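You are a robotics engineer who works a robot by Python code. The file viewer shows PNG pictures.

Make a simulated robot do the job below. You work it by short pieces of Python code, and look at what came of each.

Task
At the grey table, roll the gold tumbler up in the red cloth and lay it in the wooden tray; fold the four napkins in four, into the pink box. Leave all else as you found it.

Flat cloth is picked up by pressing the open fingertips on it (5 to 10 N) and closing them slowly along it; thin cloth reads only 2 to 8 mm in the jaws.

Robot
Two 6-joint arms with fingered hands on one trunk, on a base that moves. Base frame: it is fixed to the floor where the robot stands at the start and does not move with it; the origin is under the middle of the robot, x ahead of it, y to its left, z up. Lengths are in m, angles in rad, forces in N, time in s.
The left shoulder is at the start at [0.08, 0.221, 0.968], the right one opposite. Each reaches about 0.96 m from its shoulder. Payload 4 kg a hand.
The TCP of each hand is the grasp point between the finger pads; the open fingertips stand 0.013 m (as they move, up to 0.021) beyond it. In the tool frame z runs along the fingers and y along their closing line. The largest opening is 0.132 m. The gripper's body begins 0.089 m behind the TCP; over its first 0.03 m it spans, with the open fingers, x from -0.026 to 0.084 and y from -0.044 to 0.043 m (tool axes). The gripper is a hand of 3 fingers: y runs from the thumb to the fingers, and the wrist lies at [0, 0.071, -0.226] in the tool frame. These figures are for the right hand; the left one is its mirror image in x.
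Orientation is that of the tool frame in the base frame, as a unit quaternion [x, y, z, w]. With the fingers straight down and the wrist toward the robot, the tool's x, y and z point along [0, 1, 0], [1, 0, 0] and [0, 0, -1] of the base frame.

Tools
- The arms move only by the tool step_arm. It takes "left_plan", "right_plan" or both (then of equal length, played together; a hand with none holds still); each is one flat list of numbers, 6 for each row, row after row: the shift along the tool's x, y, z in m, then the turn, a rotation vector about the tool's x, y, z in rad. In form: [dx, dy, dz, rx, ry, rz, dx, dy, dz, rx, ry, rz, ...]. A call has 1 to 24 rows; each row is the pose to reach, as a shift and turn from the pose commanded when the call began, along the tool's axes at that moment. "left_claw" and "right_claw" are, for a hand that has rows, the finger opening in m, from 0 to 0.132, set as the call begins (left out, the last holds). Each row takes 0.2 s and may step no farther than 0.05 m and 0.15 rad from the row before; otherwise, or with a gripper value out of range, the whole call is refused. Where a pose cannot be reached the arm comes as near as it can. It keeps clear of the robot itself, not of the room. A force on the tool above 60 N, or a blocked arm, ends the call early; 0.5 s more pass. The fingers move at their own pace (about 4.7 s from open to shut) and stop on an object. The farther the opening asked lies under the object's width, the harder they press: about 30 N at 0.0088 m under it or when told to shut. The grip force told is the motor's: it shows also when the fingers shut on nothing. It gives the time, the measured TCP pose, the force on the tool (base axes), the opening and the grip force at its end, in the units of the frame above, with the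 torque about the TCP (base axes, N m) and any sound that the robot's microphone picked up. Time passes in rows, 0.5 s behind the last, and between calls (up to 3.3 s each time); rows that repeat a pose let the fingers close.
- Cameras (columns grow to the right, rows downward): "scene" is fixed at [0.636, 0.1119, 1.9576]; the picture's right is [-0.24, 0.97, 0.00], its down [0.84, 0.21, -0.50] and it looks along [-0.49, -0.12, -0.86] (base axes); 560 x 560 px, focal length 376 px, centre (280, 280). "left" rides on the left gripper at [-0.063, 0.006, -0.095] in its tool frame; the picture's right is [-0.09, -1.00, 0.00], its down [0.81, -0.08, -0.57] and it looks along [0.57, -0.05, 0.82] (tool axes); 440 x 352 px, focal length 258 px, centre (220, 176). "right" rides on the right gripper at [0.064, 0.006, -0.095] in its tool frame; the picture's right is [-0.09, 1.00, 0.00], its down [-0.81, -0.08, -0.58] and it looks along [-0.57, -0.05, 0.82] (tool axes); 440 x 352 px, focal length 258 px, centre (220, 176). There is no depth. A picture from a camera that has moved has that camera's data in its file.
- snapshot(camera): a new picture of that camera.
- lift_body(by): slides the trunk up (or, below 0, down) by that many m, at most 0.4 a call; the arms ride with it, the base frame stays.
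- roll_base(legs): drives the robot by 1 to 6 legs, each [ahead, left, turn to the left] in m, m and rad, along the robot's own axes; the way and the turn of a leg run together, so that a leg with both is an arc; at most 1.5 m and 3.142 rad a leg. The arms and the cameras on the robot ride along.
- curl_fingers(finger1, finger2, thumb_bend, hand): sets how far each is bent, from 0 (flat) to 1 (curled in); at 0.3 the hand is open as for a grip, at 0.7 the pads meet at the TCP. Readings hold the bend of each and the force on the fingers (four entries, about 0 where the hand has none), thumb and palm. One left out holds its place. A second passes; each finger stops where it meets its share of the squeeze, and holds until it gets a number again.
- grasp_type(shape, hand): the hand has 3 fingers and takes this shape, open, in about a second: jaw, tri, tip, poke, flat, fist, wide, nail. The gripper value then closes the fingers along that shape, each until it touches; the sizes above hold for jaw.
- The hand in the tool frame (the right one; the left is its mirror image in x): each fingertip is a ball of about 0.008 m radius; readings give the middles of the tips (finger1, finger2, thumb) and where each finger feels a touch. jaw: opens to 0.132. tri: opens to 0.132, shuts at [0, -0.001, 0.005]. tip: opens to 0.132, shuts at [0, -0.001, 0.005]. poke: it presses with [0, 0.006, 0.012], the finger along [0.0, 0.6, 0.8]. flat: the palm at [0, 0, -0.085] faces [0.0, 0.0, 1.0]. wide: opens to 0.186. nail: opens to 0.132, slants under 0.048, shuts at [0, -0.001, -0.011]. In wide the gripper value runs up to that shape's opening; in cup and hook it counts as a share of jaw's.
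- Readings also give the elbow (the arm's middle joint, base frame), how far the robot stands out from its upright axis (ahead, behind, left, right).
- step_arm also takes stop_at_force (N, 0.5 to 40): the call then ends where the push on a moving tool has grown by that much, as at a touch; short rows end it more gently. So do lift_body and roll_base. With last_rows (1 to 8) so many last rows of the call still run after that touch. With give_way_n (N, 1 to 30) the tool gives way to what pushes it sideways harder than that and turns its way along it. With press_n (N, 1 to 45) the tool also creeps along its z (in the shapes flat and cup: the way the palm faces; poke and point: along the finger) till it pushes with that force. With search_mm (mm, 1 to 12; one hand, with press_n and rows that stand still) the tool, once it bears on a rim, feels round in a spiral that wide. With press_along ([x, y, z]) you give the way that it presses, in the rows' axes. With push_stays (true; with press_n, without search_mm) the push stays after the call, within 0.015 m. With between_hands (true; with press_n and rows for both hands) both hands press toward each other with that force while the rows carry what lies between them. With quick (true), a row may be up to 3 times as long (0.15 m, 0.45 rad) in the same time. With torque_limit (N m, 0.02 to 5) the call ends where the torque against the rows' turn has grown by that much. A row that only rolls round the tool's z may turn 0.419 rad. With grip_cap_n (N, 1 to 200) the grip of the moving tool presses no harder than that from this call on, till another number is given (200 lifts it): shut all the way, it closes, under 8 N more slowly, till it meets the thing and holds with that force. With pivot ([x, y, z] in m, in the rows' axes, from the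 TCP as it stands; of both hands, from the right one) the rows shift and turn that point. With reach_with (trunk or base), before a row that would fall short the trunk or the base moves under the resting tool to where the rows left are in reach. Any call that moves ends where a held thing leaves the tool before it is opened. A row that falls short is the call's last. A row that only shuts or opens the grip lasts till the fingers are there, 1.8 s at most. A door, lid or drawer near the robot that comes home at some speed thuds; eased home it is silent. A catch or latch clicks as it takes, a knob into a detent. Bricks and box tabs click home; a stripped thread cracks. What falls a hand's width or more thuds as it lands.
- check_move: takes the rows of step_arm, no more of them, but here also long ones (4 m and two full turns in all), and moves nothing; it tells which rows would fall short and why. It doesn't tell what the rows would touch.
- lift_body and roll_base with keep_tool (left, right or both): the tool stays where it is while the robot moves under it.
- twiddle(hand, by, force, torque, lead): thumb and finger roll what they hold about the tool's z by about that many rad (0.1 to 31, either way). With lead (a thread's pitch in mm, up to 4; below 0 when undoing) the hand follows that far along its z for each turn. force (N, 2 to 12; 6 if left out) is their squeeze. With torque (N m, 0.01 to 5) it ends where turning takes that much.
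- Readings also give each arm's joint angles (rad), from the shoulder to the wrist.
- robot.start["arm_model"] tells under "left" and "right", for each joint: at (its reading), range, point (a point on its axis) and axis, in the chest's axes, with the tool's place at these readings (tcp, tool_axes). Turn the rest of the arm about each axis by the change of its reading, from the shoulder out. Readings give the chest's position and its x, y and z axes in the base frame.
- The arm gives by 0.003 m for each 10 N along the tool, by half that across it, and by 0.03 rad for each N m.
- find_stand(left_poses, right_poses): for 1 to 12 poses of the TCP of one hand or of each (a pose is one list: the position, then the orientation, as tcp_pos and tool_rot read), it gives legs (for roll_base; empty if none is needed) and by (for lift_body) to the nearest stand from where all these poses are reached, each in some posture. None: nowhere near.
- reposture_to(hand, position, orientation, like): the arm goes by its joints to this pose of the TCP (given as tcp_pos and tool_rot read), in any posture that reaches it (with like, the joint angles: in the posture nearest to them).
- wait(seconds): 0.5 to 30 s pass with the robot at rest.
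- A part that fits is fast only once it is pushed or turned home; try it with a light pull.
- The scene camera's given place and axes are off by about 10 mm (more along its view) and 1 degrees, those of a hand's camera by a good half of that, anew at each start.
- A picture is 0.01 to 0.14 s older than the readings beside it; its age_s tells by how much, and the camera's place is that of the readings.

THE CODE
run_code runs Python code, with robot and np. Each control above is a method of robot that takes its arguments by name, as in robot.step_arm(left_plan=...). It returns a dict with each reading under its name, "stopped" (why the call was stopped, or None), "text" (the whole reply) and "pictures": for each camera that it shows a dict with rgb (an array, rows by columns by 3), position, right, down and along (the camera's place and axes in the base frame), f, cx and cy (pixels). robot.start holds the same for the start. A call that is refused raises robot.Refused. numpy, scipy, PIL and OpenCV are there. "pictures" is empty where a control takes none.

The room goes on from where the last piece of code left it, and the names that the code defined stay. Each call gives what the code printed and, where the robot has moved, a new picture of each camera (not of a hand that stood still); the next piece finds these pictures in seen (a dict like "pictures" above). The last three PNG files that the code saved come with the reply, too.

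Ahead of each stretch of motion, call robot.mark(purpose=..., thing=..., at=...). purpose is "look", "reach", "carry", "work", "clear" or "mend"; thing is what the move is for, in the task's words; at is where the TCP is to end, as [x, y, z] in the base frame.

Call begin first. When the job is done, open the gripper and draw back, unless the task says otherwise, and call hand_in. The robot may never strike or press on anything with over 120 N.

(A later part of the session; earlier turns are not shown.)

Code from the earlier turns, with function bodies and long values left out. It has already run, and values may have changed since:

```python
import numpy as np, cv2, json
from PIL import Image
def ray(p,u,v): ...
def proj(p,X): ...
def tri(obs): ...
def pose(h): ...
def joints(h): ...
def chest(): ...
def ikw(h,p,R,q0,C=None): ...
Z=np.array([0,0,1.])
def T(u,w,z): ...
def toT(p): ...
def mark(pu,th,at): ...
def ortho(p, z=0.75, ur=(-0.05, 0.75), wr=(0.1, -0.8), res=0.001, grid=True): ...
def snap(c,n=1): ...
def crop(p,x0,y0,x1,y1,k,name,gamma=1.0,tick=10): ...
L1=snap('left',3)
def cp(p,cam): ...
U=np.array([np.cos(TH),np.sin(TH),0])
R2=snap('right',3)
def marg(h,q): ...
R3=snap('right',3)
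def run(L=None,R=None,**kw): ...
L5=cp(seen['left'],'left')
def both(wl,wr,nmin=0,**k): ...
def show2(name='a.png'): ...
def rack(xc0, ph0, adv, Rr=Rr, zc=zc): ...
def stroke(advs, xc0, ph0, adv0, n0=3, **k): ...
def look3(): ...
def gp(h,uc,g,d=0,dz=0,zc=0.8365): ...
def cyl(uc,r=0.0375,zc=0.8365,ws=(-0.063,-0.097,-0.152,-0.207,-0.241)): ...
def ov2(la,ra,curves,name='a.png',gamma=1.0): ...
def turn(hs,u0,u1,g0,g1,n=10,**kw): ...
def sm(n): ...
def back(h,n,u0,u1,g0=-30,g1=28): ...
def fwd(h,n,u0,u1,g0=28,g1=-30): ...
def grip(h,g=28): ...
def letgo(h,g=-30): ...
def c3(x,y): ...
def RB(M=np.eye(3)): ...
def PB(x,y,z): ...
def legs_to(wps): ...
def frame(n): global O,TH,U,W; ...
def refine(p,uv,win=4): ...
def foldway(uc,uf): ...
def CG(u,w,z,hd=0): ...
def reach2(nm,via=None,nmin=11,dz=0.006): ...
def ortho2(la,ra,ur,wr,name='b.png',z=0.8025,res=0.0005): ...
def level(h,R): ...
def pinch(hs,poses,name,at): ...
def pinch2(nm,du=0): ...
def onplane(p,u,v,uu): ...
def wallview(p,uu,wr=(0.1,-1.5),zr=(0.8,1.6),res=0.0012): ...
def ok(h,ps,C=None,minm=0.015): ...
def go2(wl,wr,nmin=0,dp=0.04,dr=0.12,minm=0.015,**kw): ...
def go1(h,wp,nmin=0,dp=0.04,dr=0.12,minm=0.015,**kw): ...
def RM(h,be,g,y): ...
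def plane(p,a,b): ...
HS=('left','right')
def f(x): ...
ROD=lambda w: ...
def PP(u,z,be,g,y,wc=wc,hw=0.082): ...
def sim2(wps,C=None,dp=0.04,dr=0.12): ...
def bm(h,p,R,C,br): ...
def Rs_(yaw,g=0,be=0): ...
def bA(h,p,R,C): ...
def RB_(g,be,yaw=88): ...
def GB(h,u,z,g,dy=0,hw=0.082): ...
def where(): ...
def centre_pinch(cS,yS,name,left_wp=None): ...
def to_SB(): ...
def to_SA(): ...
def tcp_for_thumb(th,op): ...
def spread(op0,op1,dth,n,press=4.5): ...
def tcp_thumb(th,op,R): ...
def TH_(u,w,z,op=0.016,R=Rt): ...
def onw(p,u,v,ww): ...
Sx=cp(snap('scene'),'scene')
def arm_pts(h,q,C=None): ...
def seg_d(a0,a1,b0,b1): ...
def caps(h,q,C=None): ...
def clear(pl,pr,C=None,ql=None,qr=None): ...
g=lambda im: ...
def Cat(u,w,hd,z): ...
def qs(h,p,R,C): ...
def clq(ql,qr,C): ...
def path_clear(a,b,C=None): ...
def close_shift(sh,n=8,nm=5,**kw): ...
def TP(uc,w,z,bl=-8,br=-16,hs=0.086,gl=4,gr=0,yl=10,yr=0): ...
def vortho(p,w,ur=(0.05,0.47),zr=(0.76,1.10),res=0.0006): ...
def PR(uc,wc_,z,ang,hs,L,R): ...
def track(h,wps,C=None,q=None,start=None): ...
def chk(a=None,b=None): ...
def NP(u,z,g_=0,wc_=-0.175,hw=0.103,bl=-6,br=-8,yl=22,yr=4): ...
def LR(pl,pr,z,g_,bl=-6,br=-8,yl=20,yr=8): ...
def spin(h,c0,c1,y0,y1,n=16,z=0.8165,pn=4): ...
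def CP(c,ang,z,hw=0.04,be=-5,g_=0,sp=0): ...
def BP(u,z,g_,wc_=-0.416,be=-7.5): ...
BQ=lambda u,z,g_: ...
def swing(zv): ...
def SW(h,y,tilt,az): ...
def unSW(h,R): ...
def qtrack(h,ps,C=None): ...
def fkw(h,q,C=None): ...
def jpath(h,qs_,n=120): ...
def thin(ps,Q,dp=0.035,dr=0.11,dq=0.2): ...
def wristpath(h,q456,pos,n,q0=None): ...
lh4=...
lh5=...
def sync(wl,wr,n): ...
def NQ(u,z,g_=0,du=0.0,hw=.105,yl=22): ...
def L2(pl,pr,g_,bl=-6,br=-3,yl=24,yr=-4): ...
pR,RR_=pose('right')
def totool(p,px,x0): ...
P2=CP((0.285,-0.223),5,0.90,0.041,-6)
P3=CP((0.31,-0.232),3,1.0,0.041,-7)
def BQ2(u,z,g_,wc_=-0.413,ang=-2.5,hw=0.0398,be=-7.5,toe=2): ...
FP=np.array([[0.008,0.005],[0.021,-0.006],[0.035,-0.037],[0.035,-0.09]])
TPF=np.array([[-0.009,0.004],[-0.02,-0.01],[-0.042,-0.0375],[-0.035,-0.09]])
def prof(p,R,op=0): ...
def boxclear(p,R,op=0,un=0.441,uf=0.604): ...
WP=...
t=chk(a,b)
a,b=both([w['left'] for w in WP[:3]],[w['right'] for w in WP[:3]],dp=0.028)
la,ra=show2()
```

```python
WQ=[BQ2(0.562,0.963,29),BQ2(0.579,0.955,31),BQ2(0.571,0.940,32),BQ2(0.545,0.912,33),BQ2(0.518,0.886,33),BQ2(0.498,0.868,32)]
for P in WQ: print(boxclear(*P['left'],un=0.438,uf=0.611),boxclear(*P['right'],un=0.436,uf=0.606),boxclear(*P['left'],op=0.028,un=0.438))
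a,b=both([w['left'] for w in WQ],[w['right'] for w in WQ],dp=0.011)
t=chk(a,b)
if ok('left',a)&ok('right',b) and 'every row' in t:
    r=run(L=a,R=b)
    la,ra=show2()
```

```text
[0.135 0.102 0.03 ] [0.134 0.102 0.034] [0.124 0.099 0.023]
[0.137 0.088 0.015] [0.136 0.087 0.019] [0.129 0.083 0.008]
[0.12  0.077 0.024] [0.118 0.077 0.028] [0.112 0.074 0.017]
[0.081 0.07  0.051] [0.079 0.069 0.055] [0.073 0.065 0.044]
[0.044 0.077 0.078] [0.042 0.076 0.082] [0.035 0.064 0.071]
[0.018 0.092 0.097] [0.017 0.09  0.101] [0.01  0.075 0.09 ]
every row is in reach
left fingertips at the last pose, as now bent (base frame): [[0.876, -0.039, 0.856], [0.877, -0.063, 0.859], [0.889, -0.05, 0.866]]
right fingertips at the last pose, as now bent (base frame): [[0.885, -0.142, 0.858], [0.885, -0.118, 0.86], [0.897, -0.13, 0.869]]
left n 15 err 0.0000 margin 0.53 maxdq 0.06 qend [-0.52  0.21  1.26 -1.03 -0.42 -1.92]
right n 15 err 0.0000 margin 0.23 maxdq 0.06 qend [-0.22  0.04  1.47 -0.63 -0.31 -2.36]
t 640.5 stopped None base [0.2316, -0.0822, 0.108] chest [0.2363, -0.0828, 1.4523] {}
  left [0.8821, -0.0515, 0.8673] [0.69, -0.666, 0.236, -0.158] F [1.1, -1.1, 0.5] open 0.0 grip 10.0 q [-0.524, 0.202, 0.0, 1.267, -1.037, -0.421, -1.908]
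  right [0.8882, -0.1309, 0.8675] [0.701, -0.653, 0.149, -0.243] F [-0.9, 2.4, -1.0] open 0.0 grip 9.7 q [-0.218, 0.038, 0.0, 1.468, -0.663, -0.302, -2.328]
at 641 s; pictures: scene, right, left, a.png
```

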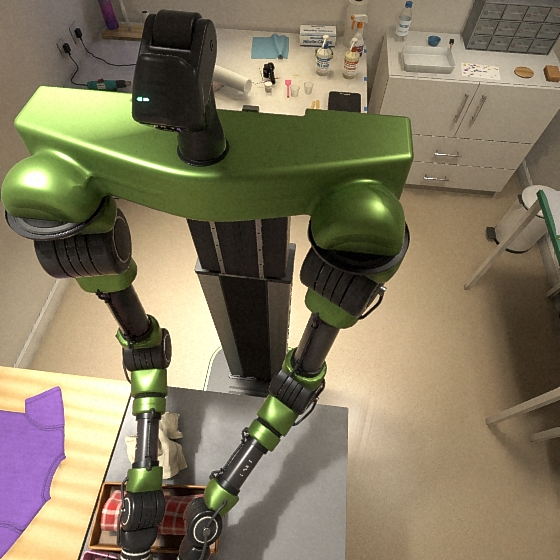

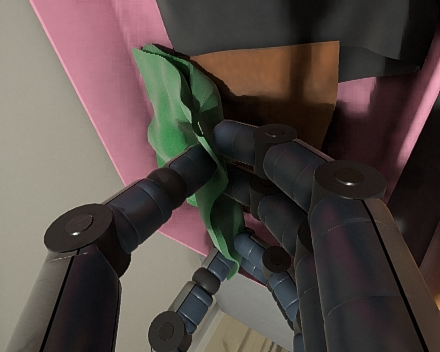

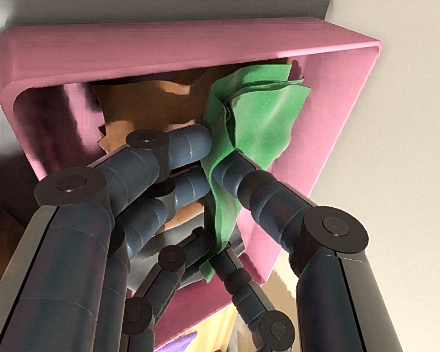

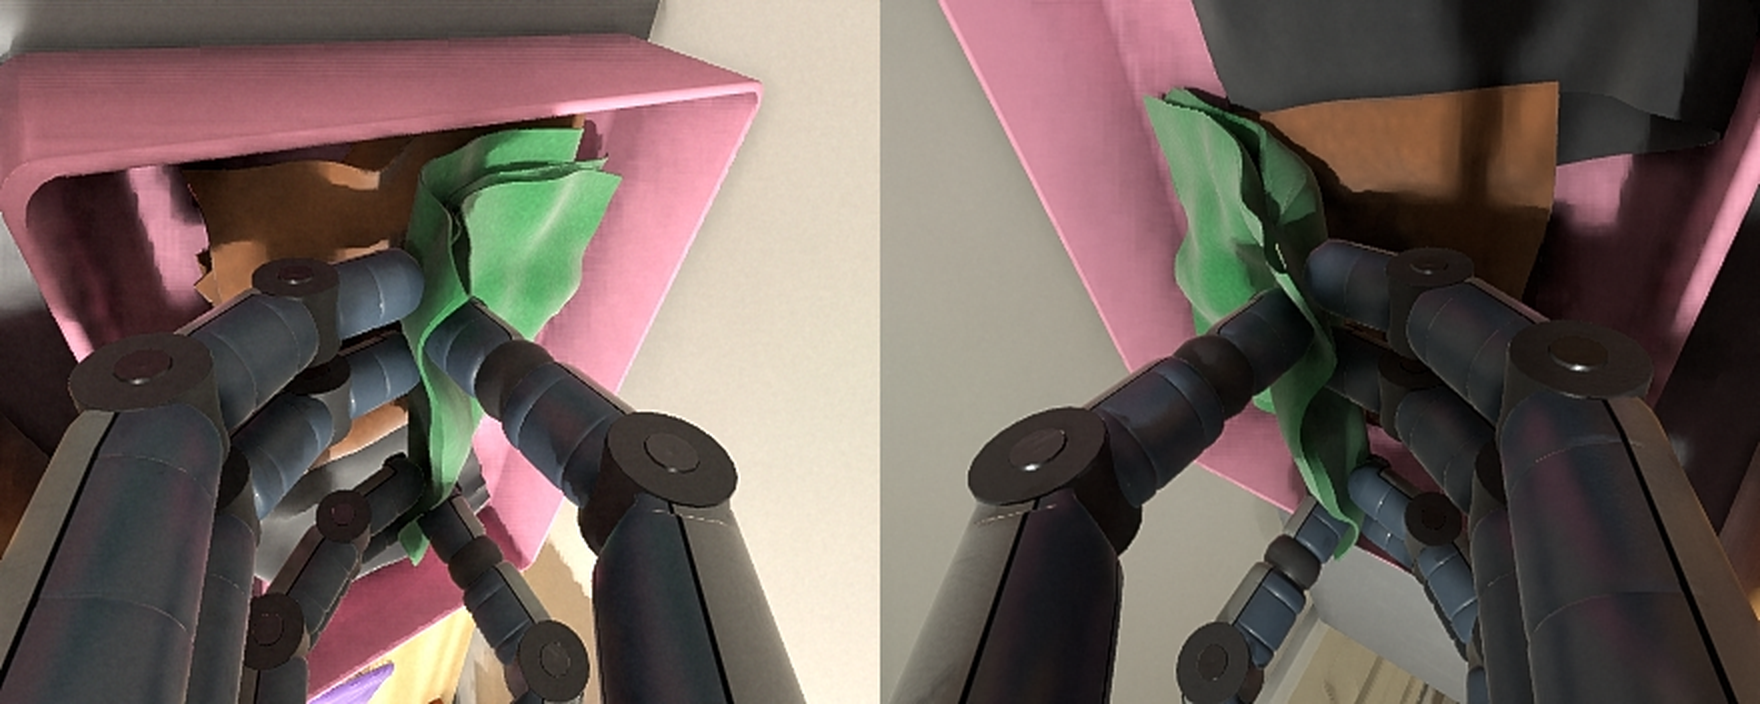

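```python
P=BQ2(0.485,0.869,33)
print(boxclear(*P['left'],un=0.438,uf=0.611,op=0.028),boxclear(*P['right'],un=0.435,uf=0.606,op=0.028))
r=go2([P['left']],[P['right']],nmin=2,dp=0.01)
mark('clear','green napkin',T(0.45,-0.413,0.91))
pl={}
for h in HS:
    p,R=pose(h); pl[h]=[(p,R),(p,R),(p-0.008*U+0.002*Z,R),(p-0.018*U+0.007*Z,R),(p-0.028*U+0.018*Z,R),(p-0.034*U+0.036*Z,R),(p-0.036*U+0.048*Z,R)]
    print([boxclear(*x,un=0.438 if h=='left' else 0.435,op=0.028)[0] for x in pl[h]])
t=chk(pl['left'],pl['right'])
if ok('left',pl['left'])&ok('right',pl['right']) and 'every row' in t:
    r=run(L=pl['left'],R=pl['right'],left_claw=0.028,right_claw=0.028)
    la,ra=show2()
    Image.fromarray(np.hstack([g(ortho(p,0.828,ur=(0.38,0.66),wr=(-0.28,-0.68),res=0.0006)) for p in (la,ra)])).save('b.png')
```

```text
[0.001 0.095 0.104] [0.001 0.093 0.108]
left n 2 err 0.0000 margin 1.12 maxdq 0.03 qend [-0.54  0.17  1.3  -1.07 -0.43 -1.87]
right n 2 err 0.0000 margin 0.69 maxdq 0.02 qend [-0.23  0.    1.5  -0.69 -0.3  -2.3 ]
t 645.2 stopped None base [0.2316, -0.0822, 0.108] chest [0.2365, -0.0828, 1.4523] {}
  left [0.8687, -0.053, 0.8689] [0.687, -0.666, 0.238, -0.164] F [1.2, -0.3, 0.7] open 0.0 grip 10.2 q [-0.543, 0.164, 0.0, 1.314, -1.07, -0.436, -1.883]
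  right [0.8751, -0.132, 0.869] [0.701, -0.652, 0.15, -0.247] F [-0.6, 2.0, -1.5] open 0.0 grip 10.2 q [-0.227, 0.0, 0.0, 1.513, -0.684, -0.305, -2.307]
[np.float64(0.001), np.float64(0.001), np.float64(-0.002), np.float64(-0.003), np.float64(0.006), np.float64(0.024), np.float64(0.036)]
[np.float64(0.001), np.float64(0.001), np.float64(-0.002), np.float64(-0.002), np.float64(0.007), np.float64(0.024), np.float64(0.036)]
every row is in reach
left fingertips at the last pose, as now bent (base frame): [[0.827, -0.045, 0.906], [0.828, -0.069, 0.908], [0.84, -0.056, 0.916]]
right fingertips at the last pose, as now bent (base frame): [[0.836, -0.148, 0.907], [0.836, -0.124, 0.91], [0.848, -0.136, 0.918]]
left n 7 err 0.0000 margin 0.89 maxdq 0.08 qend [-0.59  0.07  1.57 -0.86 -0.57 -2.11]
right n 7 err 0.0000 margin 0.52 maxdq 0.07 qend [-0.25 -0.1   1.76 -0.52 -0.44 -2.48]
t 647.8 stopped None base [0.2316, -0.0822, 0.108] chest [0.2358, -0.0828, 1.4523] {}
  left [0.8325, -0.0567, 0.9162] [0.687, -0.666, 0.238, -0.164] F [0.3, 1.0, -0.1] open 0.0283 grip 0.0 q [-0.588, 0.063, 0.0, 1.578, -0.869, -0.567, -2.108]
  right [0.8384, -0.1363, 0.9167] [0.701, -0.652, 0.15, -0.247] F [-0.5, -0.2, -1.0] open 0.0291 grip 0.0 q [-0.25, -0.106, 0.0, 1.765, -0.522, -0.44, -2.48]
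at 648 s; pictures: scene, right, left, a.png, b.png
```

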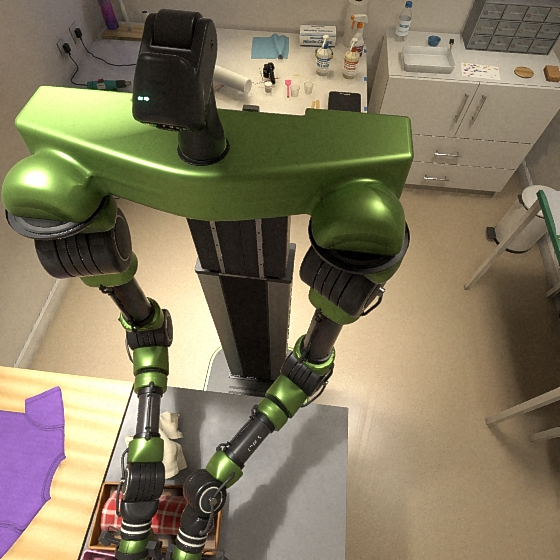

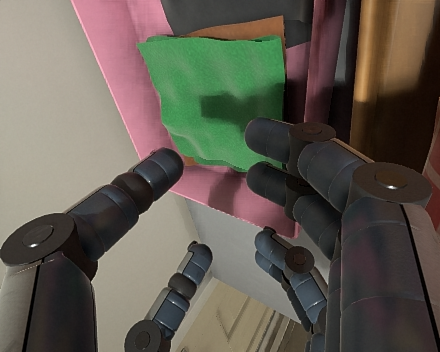

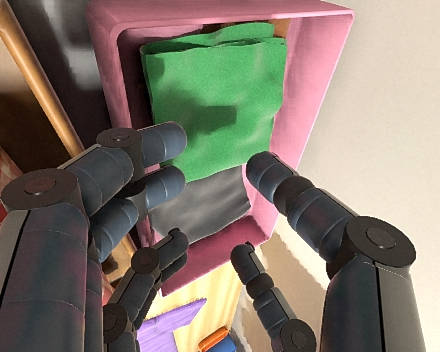

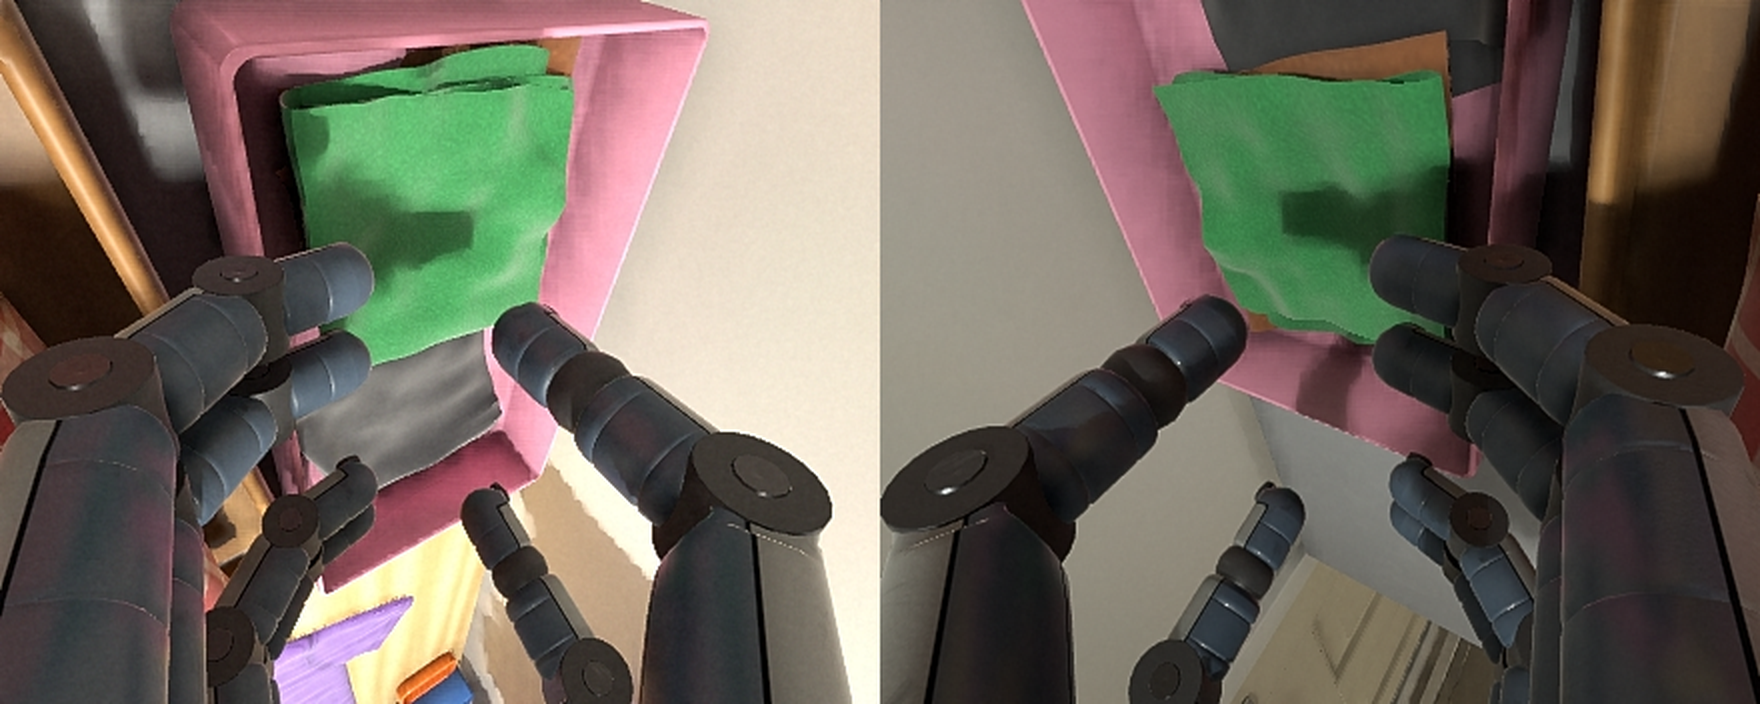

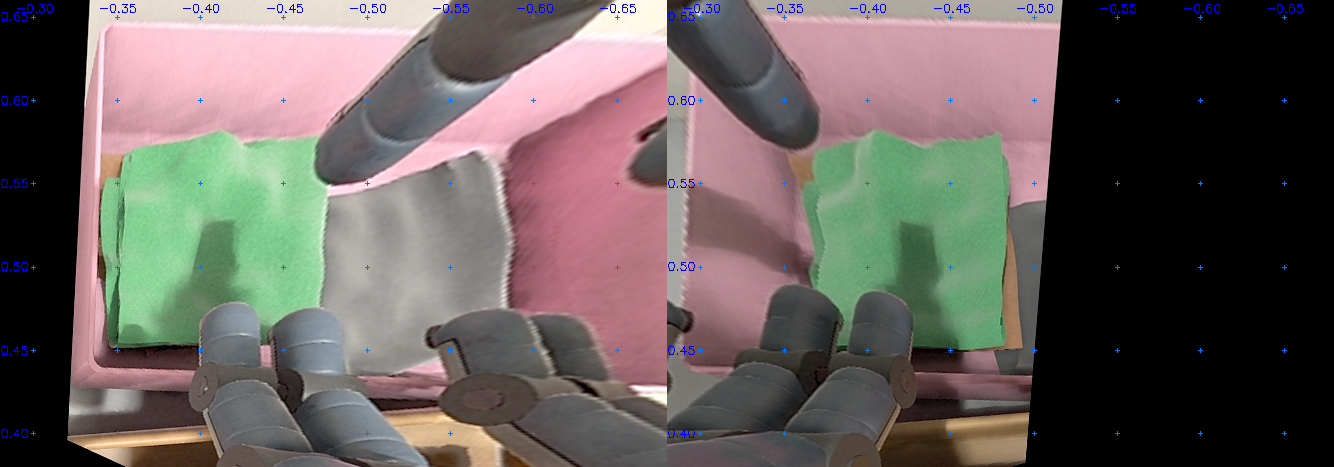

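```python
cands=[]
for k,v in list(globals().items()):
    if isinstance(v,dict) and 'rgb' in v and 'position' in v:
        X=T(0.16,-0.535,0.82); dep=(X-np.array(v['position']))@np.array(v['along'])
        if dep>0:
            uv=proj(v,X)[0]; H_,W__=v['rgb'].shape[:2]
            if 0<uv[0]<W__ and 0<uv[1]<H_: cands.append((round(float(dep),2),k,uv.round(0).tolist(),toT(np.array(v['position'])).round(2).tolist()))
for c in sorted(cands): print(c)
```

```text
(0.27, 'L5', [166.0, 62.0], [0.08, -0.25, 0.88])
(0.36, 'lh5', [56.0, 29.0], [0.27, -0.1, 0.97])
(0.39, 'P_', [300.0, 347.0], [0.32, -0.5, 1.28])
(0.39, 'R3', [300.0, 347.0], [0.32, -0.5, 1.28])
(0.39, 'r3', [300.0, 345.0], [0.32, -0.5, 1.28])
(0.43, 'lh2', [32.0, 33.0], [0.37, -0.03, 1.01])
(0.44, 'L1', [368.0, 273.0], [0.26, -0.26, 1.26])
(0.44, 'R2', [248.0, 262.0], [0.19, -0.57, 1.28])
(0.44, 'l1', [367.0, 272.0], [0.26, -0.26, 1.26])
(0.44, 'lc', [366.0, 270.0], [0.26, -0.26, 1.26])
(0.44, 'lh1', [4.0, 21.0], [0.4, 0.01, 1.01])
(0.44, 'r2', [247.0, 260.0], [0.19, -0.58, 1.28])
(0.44, 'rc', [248.0, 260.0], [0.19, -0.58, 1.28])
(0.45, 'lh4', [76.0, 53.0], [0.25, -0.01, 0.99])
(0.46, 'lh3', [32.0, 42.0], [0.35, 0.02, 1.01])
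(0.58, 'L7', [72.0, 260.0], [0.2, -0.01, 1.27])
(0.58, 'l7', [73.0, 257.0], [0.2, -0.01, 1.27])
(0.62, 'R1', [343.0, 39.0], [-0.11, -0.39, 1.52])
(1.06, 'S', [162.0, 434.0], [0.27, -0.18, 1.96])
(1.06, 'S1', [162.0, 434.0], [0.27, -0.18, 1.96])
(1.06, 'Sx', [158.0, 442.0], [0.28, -0.19, 1.97])
(1.06, 'sc', [158.0, 442.0], [0.28, -0.19, 1.97])
(1.06, 'v', [162.0, 434.0], [0.27, -0.18, 1.96])
at 648 s; pictures: none, as the robot has not moved
```

```python
def og(p,z=0.812,ur=(0.03,0.28),wr=(-0.40,-0.68),res=0.0004,gm=1.6):
    im=ortho(p,z,ur=ur,wr=wr,res=res); return (255*(im/255.)**gm).astype(np.uint8)
Image.fromarray(np.hstack([og(R2),og(L1)])).save('a.png')
crop(L5,60,0,300,130,6,'b.png',gamma=1.5)
crop(R2,160,170,350,352,6,'c.png',gamma=1.5)
```

```text
at 648 s; pictures: a.png, b.png, c.png
```

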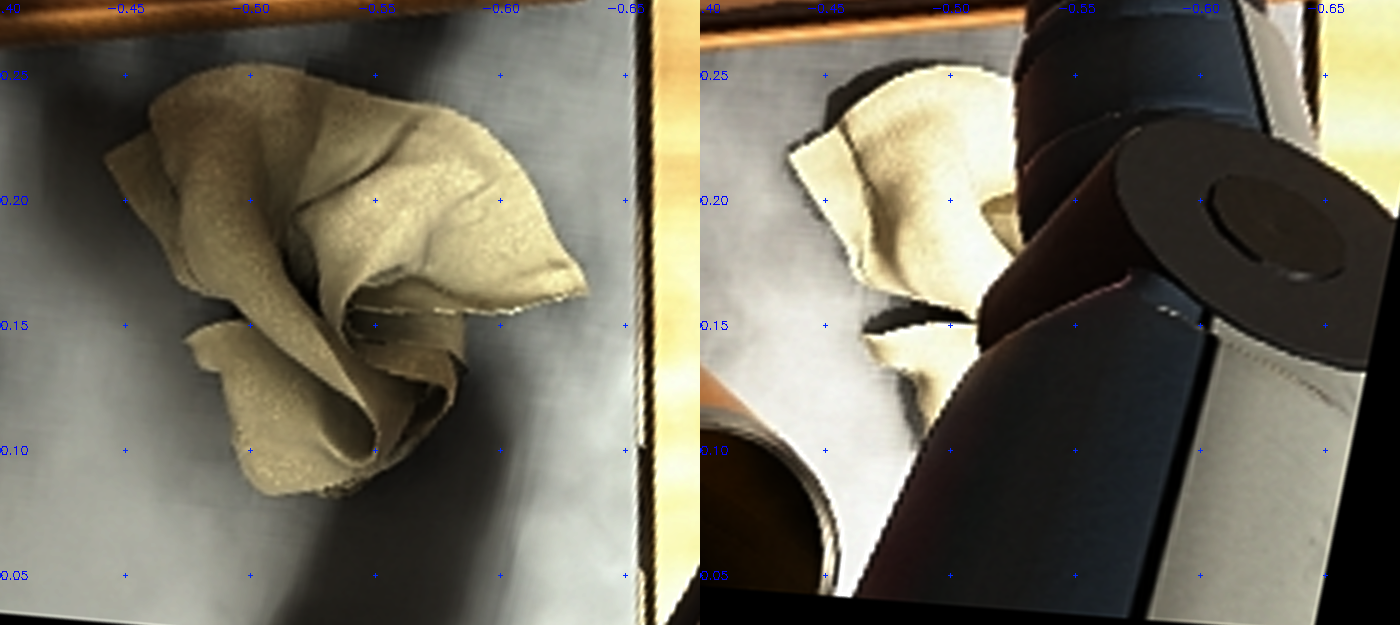

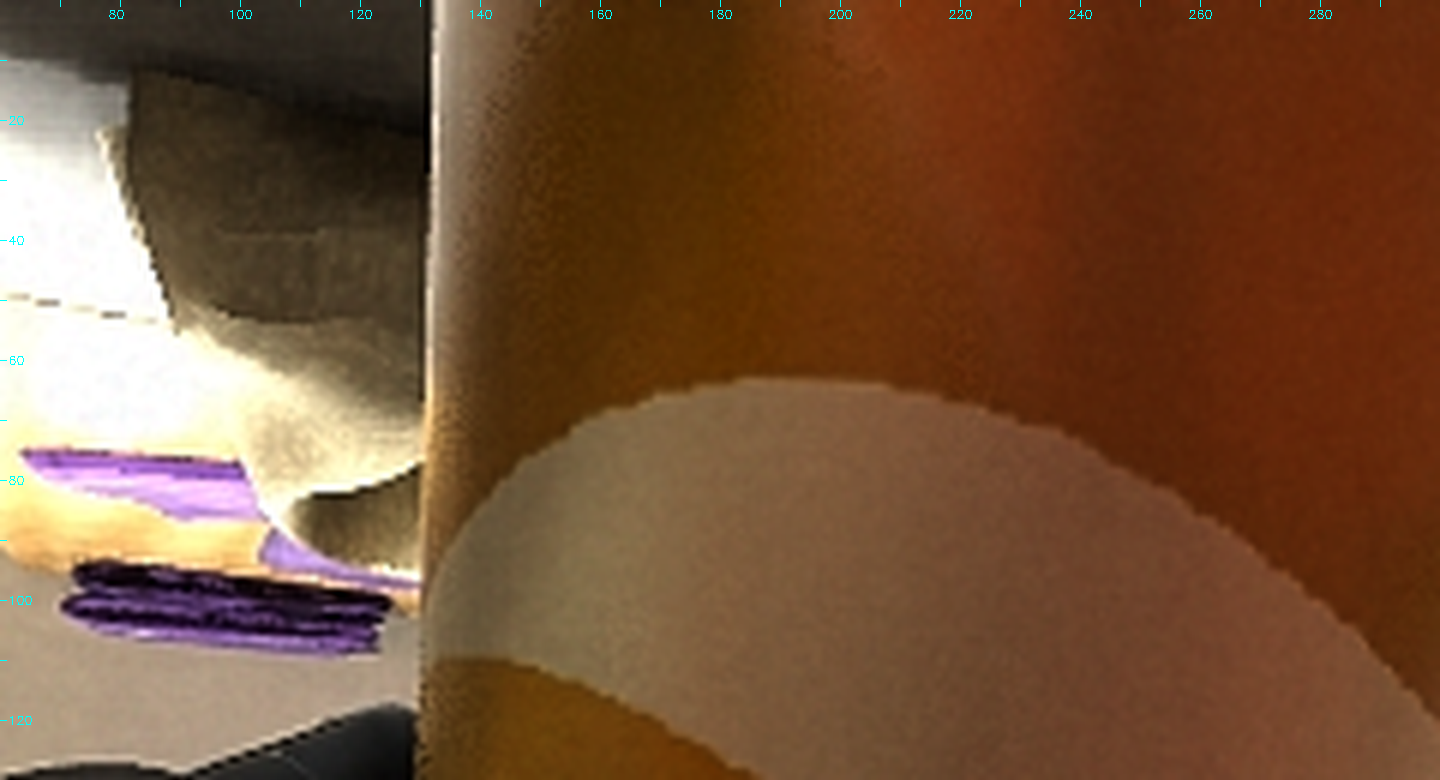

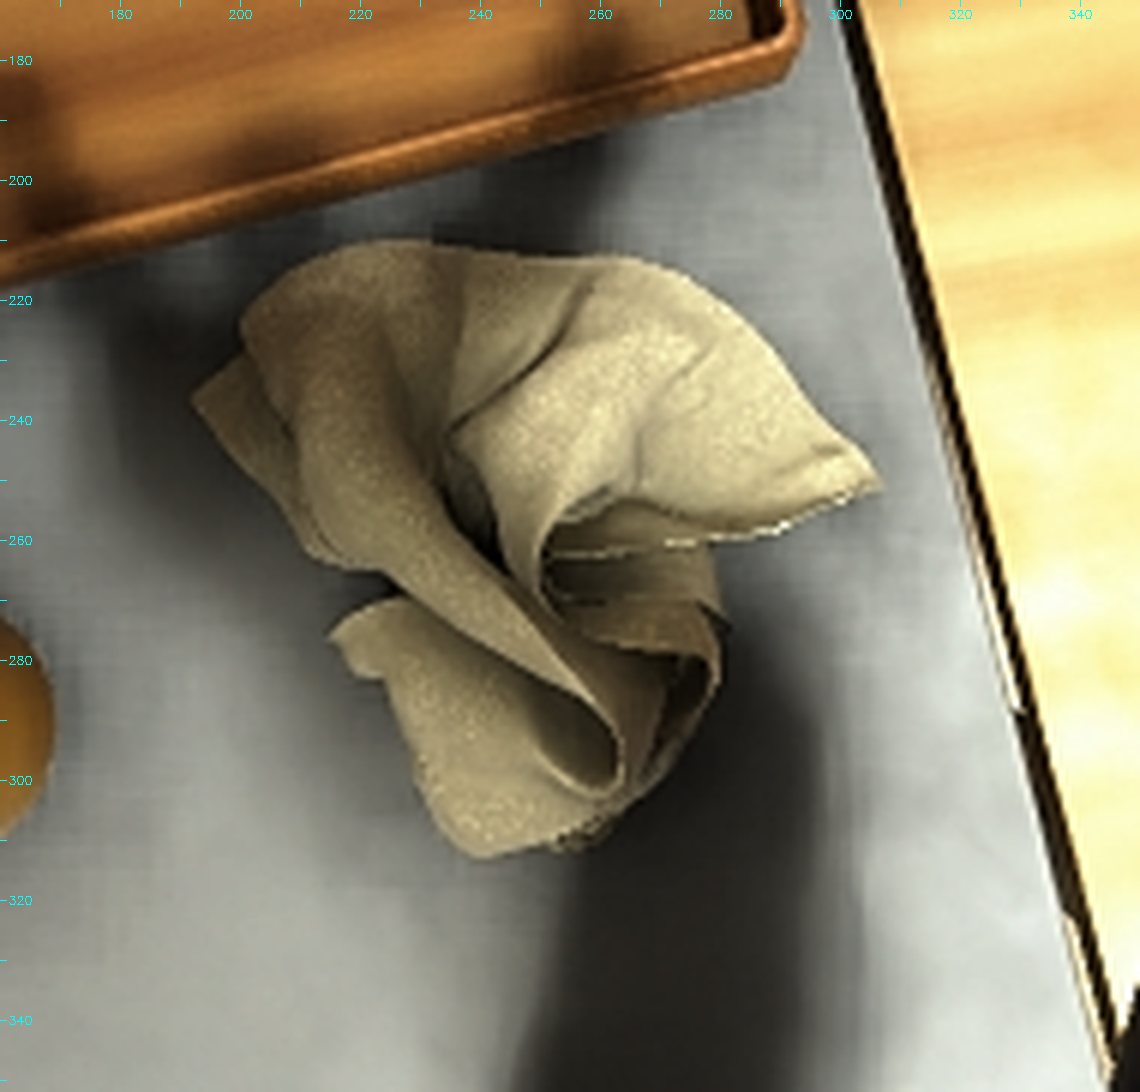

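```python
crop(lh4,10,0,150,100,9,'a.png',gamma=2.2)
crop(lh5,0,0,140,90,9,'b.png',gamma=2.2)
crop(R3,200,250,400,352,7,'c.png',gamma=1.3)
for nm,X in [('K1',T(0.215,-0.44,0.805)),('K2',T(0.163,-0.635,0.805)),('K3',T(0.145,-0.472,0.81))]:
    print(nm,[proj(p,X)[0].round(0).tolist() for p in (R2,L1,lh4,lh5,R3,Sx)])
```

```text
K1 [[192.0, 238.0], [307.0, 242.0], [117.0, 43.0], [104.0, 11.0], [237.0, 305.0], [187.0, 468.0]]
K2 [[306.0, 251.0], [416.0, 266.0], [83.0, 66.0], [68.0, 48.0], [366.0, 343.0], [125.0, 439.0]]
K3 [[214.0, 276.0], [331.0, 284.0], [67.0, 26.0], [39.0, -11.0], [259.0, 354.0], [182.0, 439.0]]
at 648 s; pictures: a.png, b.png, c.png
```

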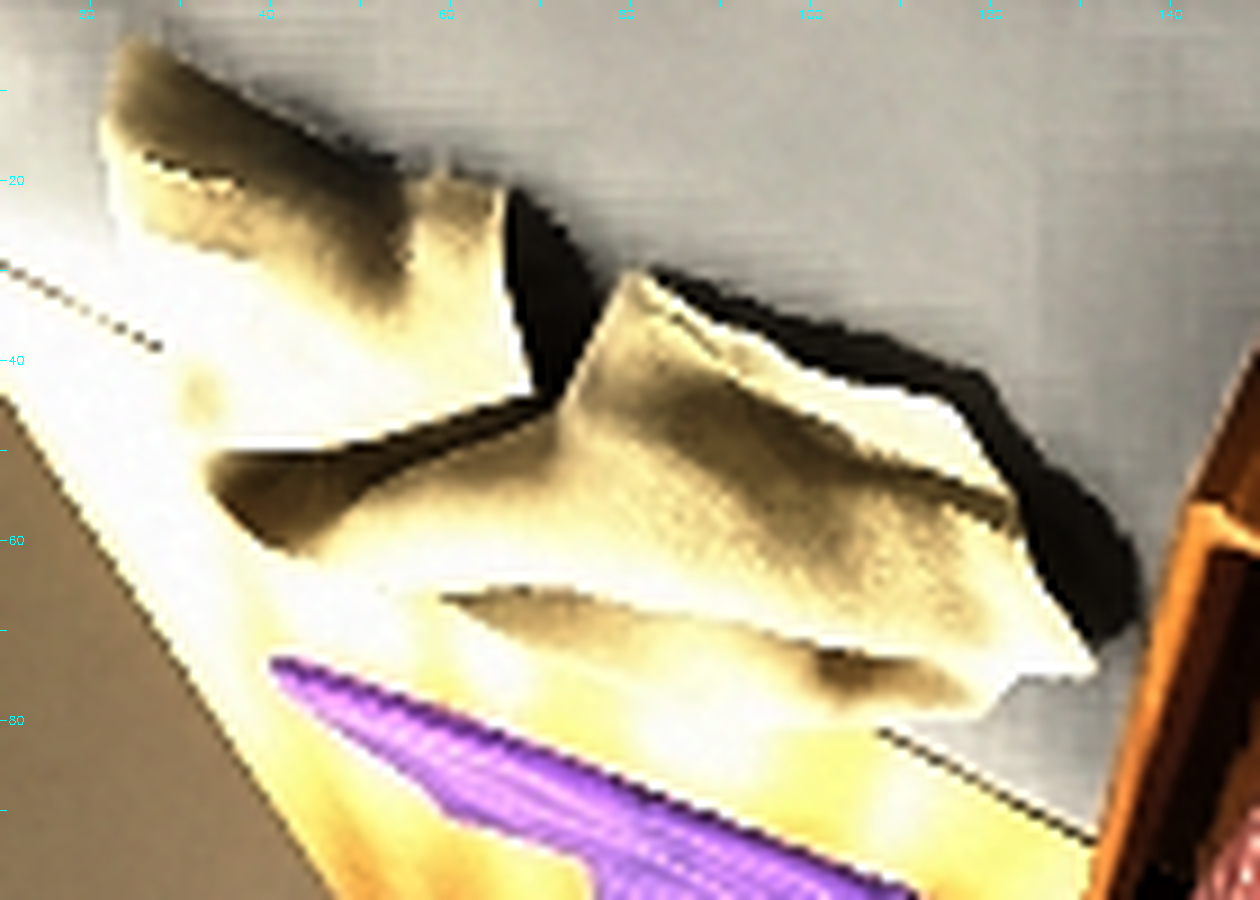

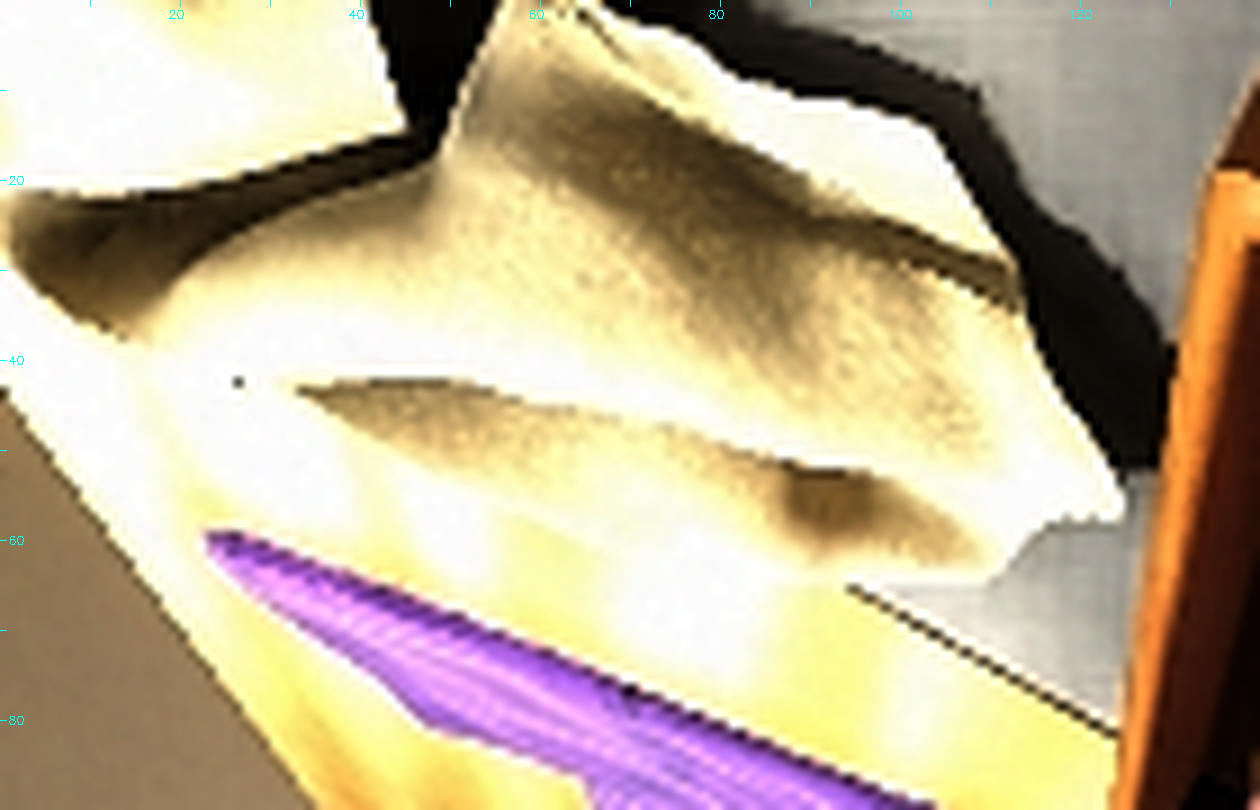

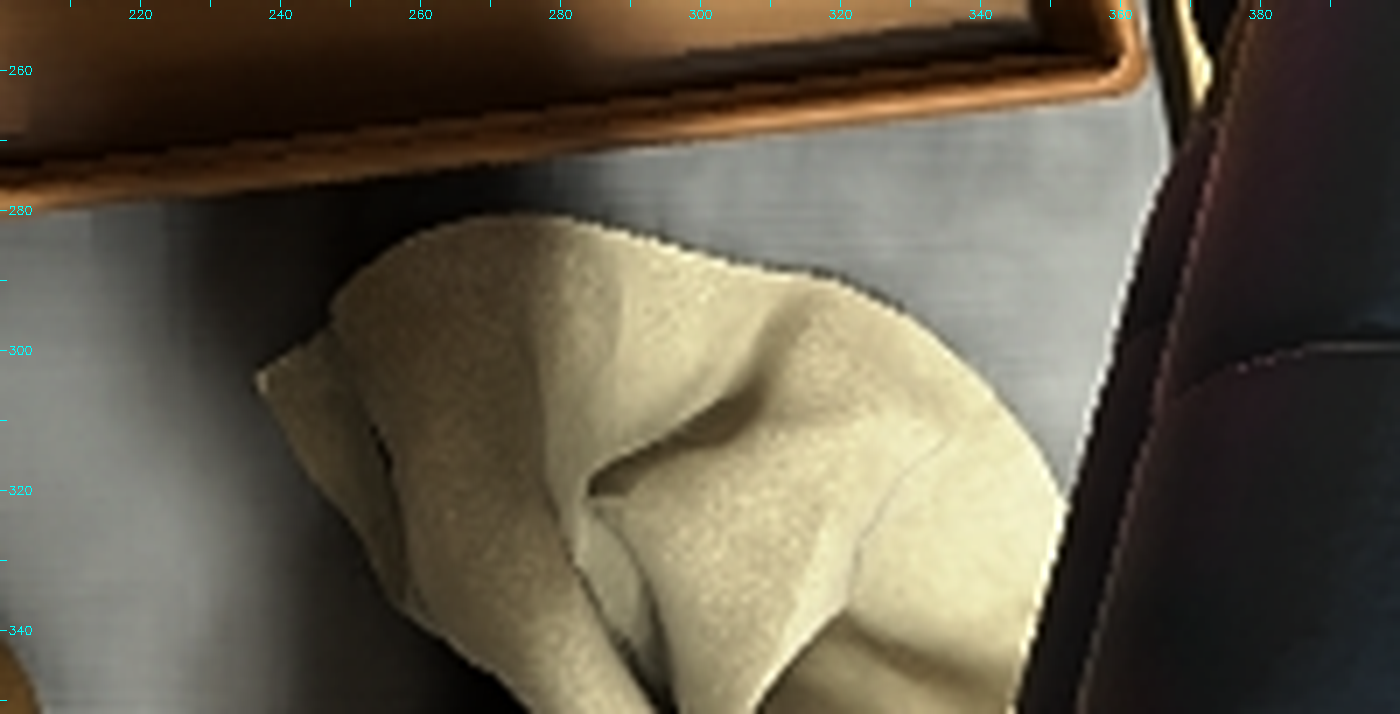

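```python
for nm,o in [('K1',[(R2,192,236.5),(R3,236,304),(lh4,116,45),(lh5,103.5,14)]),('K3',[(R2,215,276),(lh4,69,44),(lh5,45.5,14.5)]),('K3b',[(R2,215,276),(lh4,66,21)]),('K3low',[(R2,222,283),(lh4,66,21)]),
   ('ruf',[(R2,200.5,225),(R3,247,295),(lh4,123,57.5),(lh5,113.5,33.5)]),('knee',[(R2,212,262),(R3,258,337),(lh4,81,30)]),('top',[(R2,222,210),(R3,272,281),(lh4,132,74),(lh5,125,56)]),
   ('K2',[(R2,307,251),(Sx,126,436)]),('loop',[(R2,262,302),(lh4,33,52),(lh5,1,24)])]:
    X,e=tri(o); print(nm,toT(X).round(3),e)
Sn=cp(snap('scene',4),'scene')
crop(Sx,110,400,200,490,10,'a.png',gamma=2.0)
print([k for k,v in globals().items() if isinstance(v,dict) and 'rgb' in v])
```

```text
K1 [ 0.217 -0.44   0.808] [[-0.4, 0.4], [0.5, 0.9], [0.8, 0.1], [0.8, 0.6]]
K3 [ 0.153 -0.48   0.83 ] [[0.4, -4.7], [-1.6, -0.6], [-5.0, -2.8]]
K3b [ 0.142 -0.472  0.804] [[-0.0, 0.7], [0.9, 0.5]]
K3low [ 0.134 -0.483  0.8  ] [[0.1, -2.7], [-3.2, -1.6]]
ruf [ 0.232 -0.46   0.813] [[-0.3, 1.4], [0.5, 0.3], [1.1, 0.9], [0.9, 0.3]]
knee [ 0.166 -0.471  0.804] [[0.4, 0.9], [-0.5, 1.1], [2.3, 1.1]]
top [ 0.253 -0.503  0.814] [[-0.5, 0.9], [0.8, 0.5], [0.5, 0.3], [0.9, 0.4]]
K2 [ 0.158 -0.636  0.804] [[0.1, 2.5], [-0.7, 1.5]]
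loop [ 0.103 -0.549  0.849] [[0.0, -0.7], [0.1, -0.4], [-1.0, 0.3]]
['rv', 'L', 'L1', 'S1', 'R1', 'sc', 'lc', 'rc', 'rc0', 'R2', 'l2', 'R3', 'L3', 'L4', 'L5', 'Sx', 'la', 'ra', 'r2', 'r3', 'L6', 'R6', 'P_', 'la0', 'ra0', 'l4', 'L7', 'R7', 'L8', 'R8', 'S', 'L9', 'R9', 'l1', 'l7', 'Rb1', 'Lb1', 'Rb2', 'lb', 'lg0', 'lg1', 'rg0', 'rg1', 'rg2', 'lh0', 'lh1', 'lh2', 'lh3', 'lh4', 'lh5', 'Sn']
at 648 s; pictures: a.png
```

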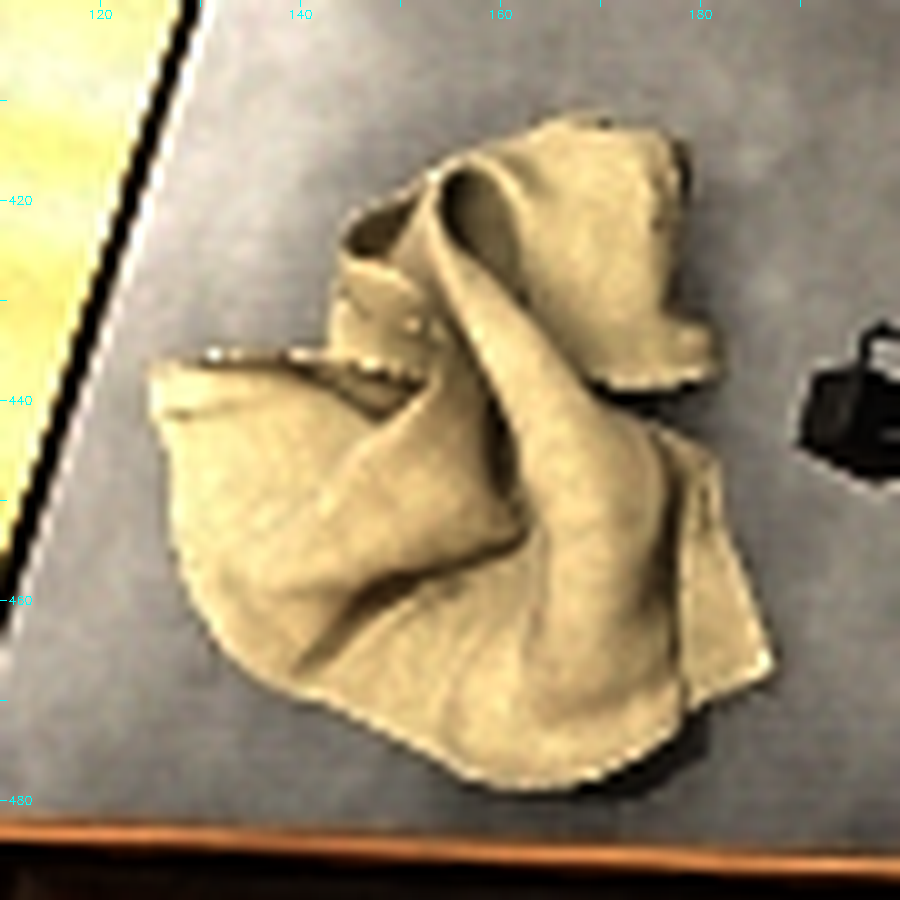

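```python
C=chest()
def IK(h,p,R,C,seed=None):
    best=None
    for s in ([seed] if seed is not None else [])+[joints(h),np.array([-0.8,-0.1,1.8,-0.6,-1.3,-1.8]),np.array([-0.1,-0.1,1.9,-0.5,-1.3,-1.8])]:
        q,e=ikw(h,p,R,np.array(s),C)
        if e<1e-3: return q,round(float(marg(h,q)),2)
    return q,-1
for dz in [0.10,0.05,0,-0.05]:
    Cz=(C[0]+dz*Z,C[1]); print('dz',dz)
    for y in [55,65]:
        ql,ml=IK('left',T(0.211,-0.448,0.8165),RM('left',0,0,y),Cz)
        qr,mr=IK('right',T(0.182,-0.617,0.8165),RM('right',0,0,y),Cz)
        qr2,mr2=IK('right',T(0.18,-0.635,0.87),RM('right',-15,0,15),Cz)
        print(y,ql.round(2),ml,qr.round(2),mr,mr2,'clear simult',round(clq(ql,qr,Cz),3),'seq',round(clq(ql,qr2,Cz),3))
```

```text
dz 0.1
55 [-1.03  0.34  0.82 -0.63 -1.51 -1.  ] 0.5 [ 0.03 -0.37  1.61 -0.71 -0.91 -1.86] 0.78 -1 clear simult -0.049 seq 0.049
65 [-1.01  0.39  0.75 -0.57 -1.57 -0.86] 0.44 [-0.   -0.35  1.59 -0.74 -1.05 -1.69] 0.81 -1 clear simult -0.06 seq 0.045
dz 0.05
55 [-1.03  0.26  1.1  -0.63 -1.67 -1.12] 0.34 [ 0.02 -0.42  1.8  -0.65 -1.02 -1.96] 0.73 -1 clear simult -0.049 seq 0.054
65 [-1.01  0.3   1.05 -0.58 -1.74 -0.98] 0.26 [-0.   -0.39  1.78 -0.69 -1.15 -1.79] 0.76 -1 clear simult -0.06 seq 0.051
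dz 0
55 [-1.03  0.22  1.3  -0.65 -1.8  -1.22] 0.21 [ 0.02 -0.45  1.97 -0.61 -1.13 -2.05] 0.6 -1 clear simult -0.049 seq 0.06
65 [-1.01  0.26  1.26 -0.6  -1.88 -1.07] 0.12 [-0.   -0.42  1.95 -0.66 -1.26 -1.89] 0.62 -1 clear simult -0.06 seq 0.057
dz -0.05
55 [-1.03  0.21  1.46 -0.67 -1.92 -1.31] 0.09 [ 0.02 -0.46  2.12 -0.58 -1.25 -2.14] 0.44 -1 clear simult -0.049 seq 0.062
65 [-1.01  0.24  1.42 -0.63 -2.01 -1.17] 0.0 [-0.   -0.43  2.1  -0.64 -1.38 -1.97] 0.46 -1 clear simult -0.06 seq 0.057
at 648 s; pictures: none, as the robot has not moved
```

```python
for y in [25,35,45]:
    for be in [-10,-20]:
        qr2,mr2=IK('right',T(0.18,-0.635,0.87),RM('right',be,0,y),C); ql,ml=IK('left',T(0.211,-0.448,0.8165),RM('left',0,0,62),C)
        print(y,be,qr2.round(2),mr2,round(clq(ql,qr2,C),3))
wr=[(T(0.40,-0.49,0.945),RM('right',-7,25,16)),(T(0.29,-0.57,0.945),RM('right',-4,10,42)),(T(0.195,-0.612,0.905),RM('right',0,0,61)),(T(0.182,-0.617,0.862),RM('right',0,0,63))]
wl=[(T(0.40,-0.365,0.94),RM('left',-8,26,6)),(T(0.31,-0.36,0.94),RM('left',-8,14,22)),(T(0.235,-0.365,0.925),RM('left',-8,4,36)),(T(0.21,-0.37,0.905),RM('left',-8,0,42))]
a,b=sync(wl,wr,16)
print(path_clear(a,b)); ok('left',a); ok('right',b); t=chk(a,b)
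```

```text
25 -10 [ 0.48 -0.52  2.16  0.2  -0.95 -3.  ] -1 0.035
25 -20 [ 0.68 -0.49  2.12  0.5  -1.03 -3.  ] -1 0.067
35 -10 [ 0.41 -0.54  2.17  0.   -0.91 -2.88] 0.12 0.028
35 -20 [ 0.62 -0.55  2.14  0.35 -0.9  -3.  ] -1 0.057
45 -10 [ 0.33 -0.55  2.17 -0.2  -0.93 -2.56] 0.4 0.02
45 -20 [ 0.54 -0.58  2.16  0.13 -0.82 -2.82] 0.18 0.049
[0.01  0.012 0.012 0.011 0.009 0.013 0.02  0.026 0.034 0.042 0.048 0.052 0.053 0.054 0.055 0.056]
left n 16 err 0.0000 margin 0.27 maxdq 0.12 qend [-0.94 -0.08  1.91 -0.72 -1.73 -1.57]
right n 16 err 0.0000 margin 0.34 maxdq 0.14 qend [ 0.   -0.44  2.09 -0.63 -1.34 -2.  ]
every row is in reach
left fingertips at the last pose, as now bent (base frame): [[0.57, -0.087, 0.899], [0.588, -0.103, 0.902], [0.609, -0.061, 0.901]]
right fingertips at the last pose, as now bent (base frame): [[0.573, -0.318, 0.856], [0.593, -0.304, 0.856], [0.608, -0.349, 0.857]]
at 648 s; pictures: scene
```

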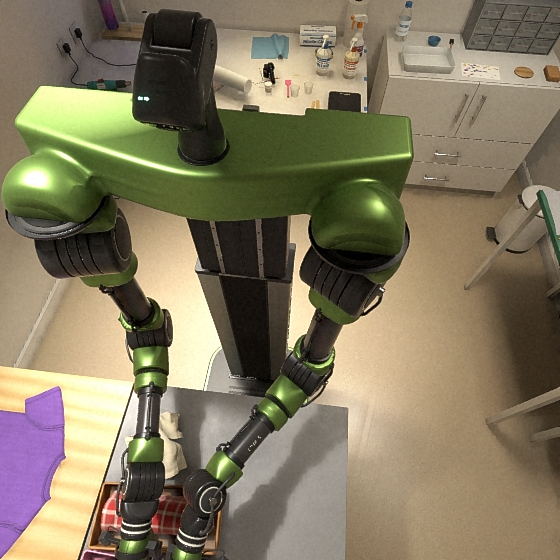

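```python
mark('reach','cream napkin',T(0.182,-0.617,0.8165))
r=run(L=a,R=b,left_claw=0.024,right_claw=0.022)
la=cp(snap('left',3),'left'); ra=cp(snap('right',3),'right'); rk1=ra; lk1=la
show2()
Image.fromarray(np.hstack([og(ra,0.804,ur=(0.09,0.27),wr=(-0.50,-0.68),res=0.00025,gm=1.0),og(la,0.807,ur=(0.10,0.28),wr=(-0.38,-0.56),res=0.00025,gm=1.4)])).save('b.png')
```

```text
t 652.0 stopped None base [0.2316, -0.0822, 0.108] chest [0.2346, -0.0832, 1.4523] {}
  left [0.5938, -0.079, 0.9056] [0.933, -0.353, 0.064, 0.024] F [0.3, -0.6, 0.8] open 0.0244 grip 0.0 q [-0.942, -0.079, 0.0, 1.918, -0.721, -1.738, -1.578]
  right [0.5948, -0.3292, 0.8611] [-0.29, 0.957, 0.001, 0.001] F [0.7, -0.6, 0.4] open 0.0227 grip 0.1 q [0.009, -0.442, 0.0, 2.094, -0.623, -1.332, -2.004]
at 652 s; pictures: scene, right, left, a.png, b.png
```

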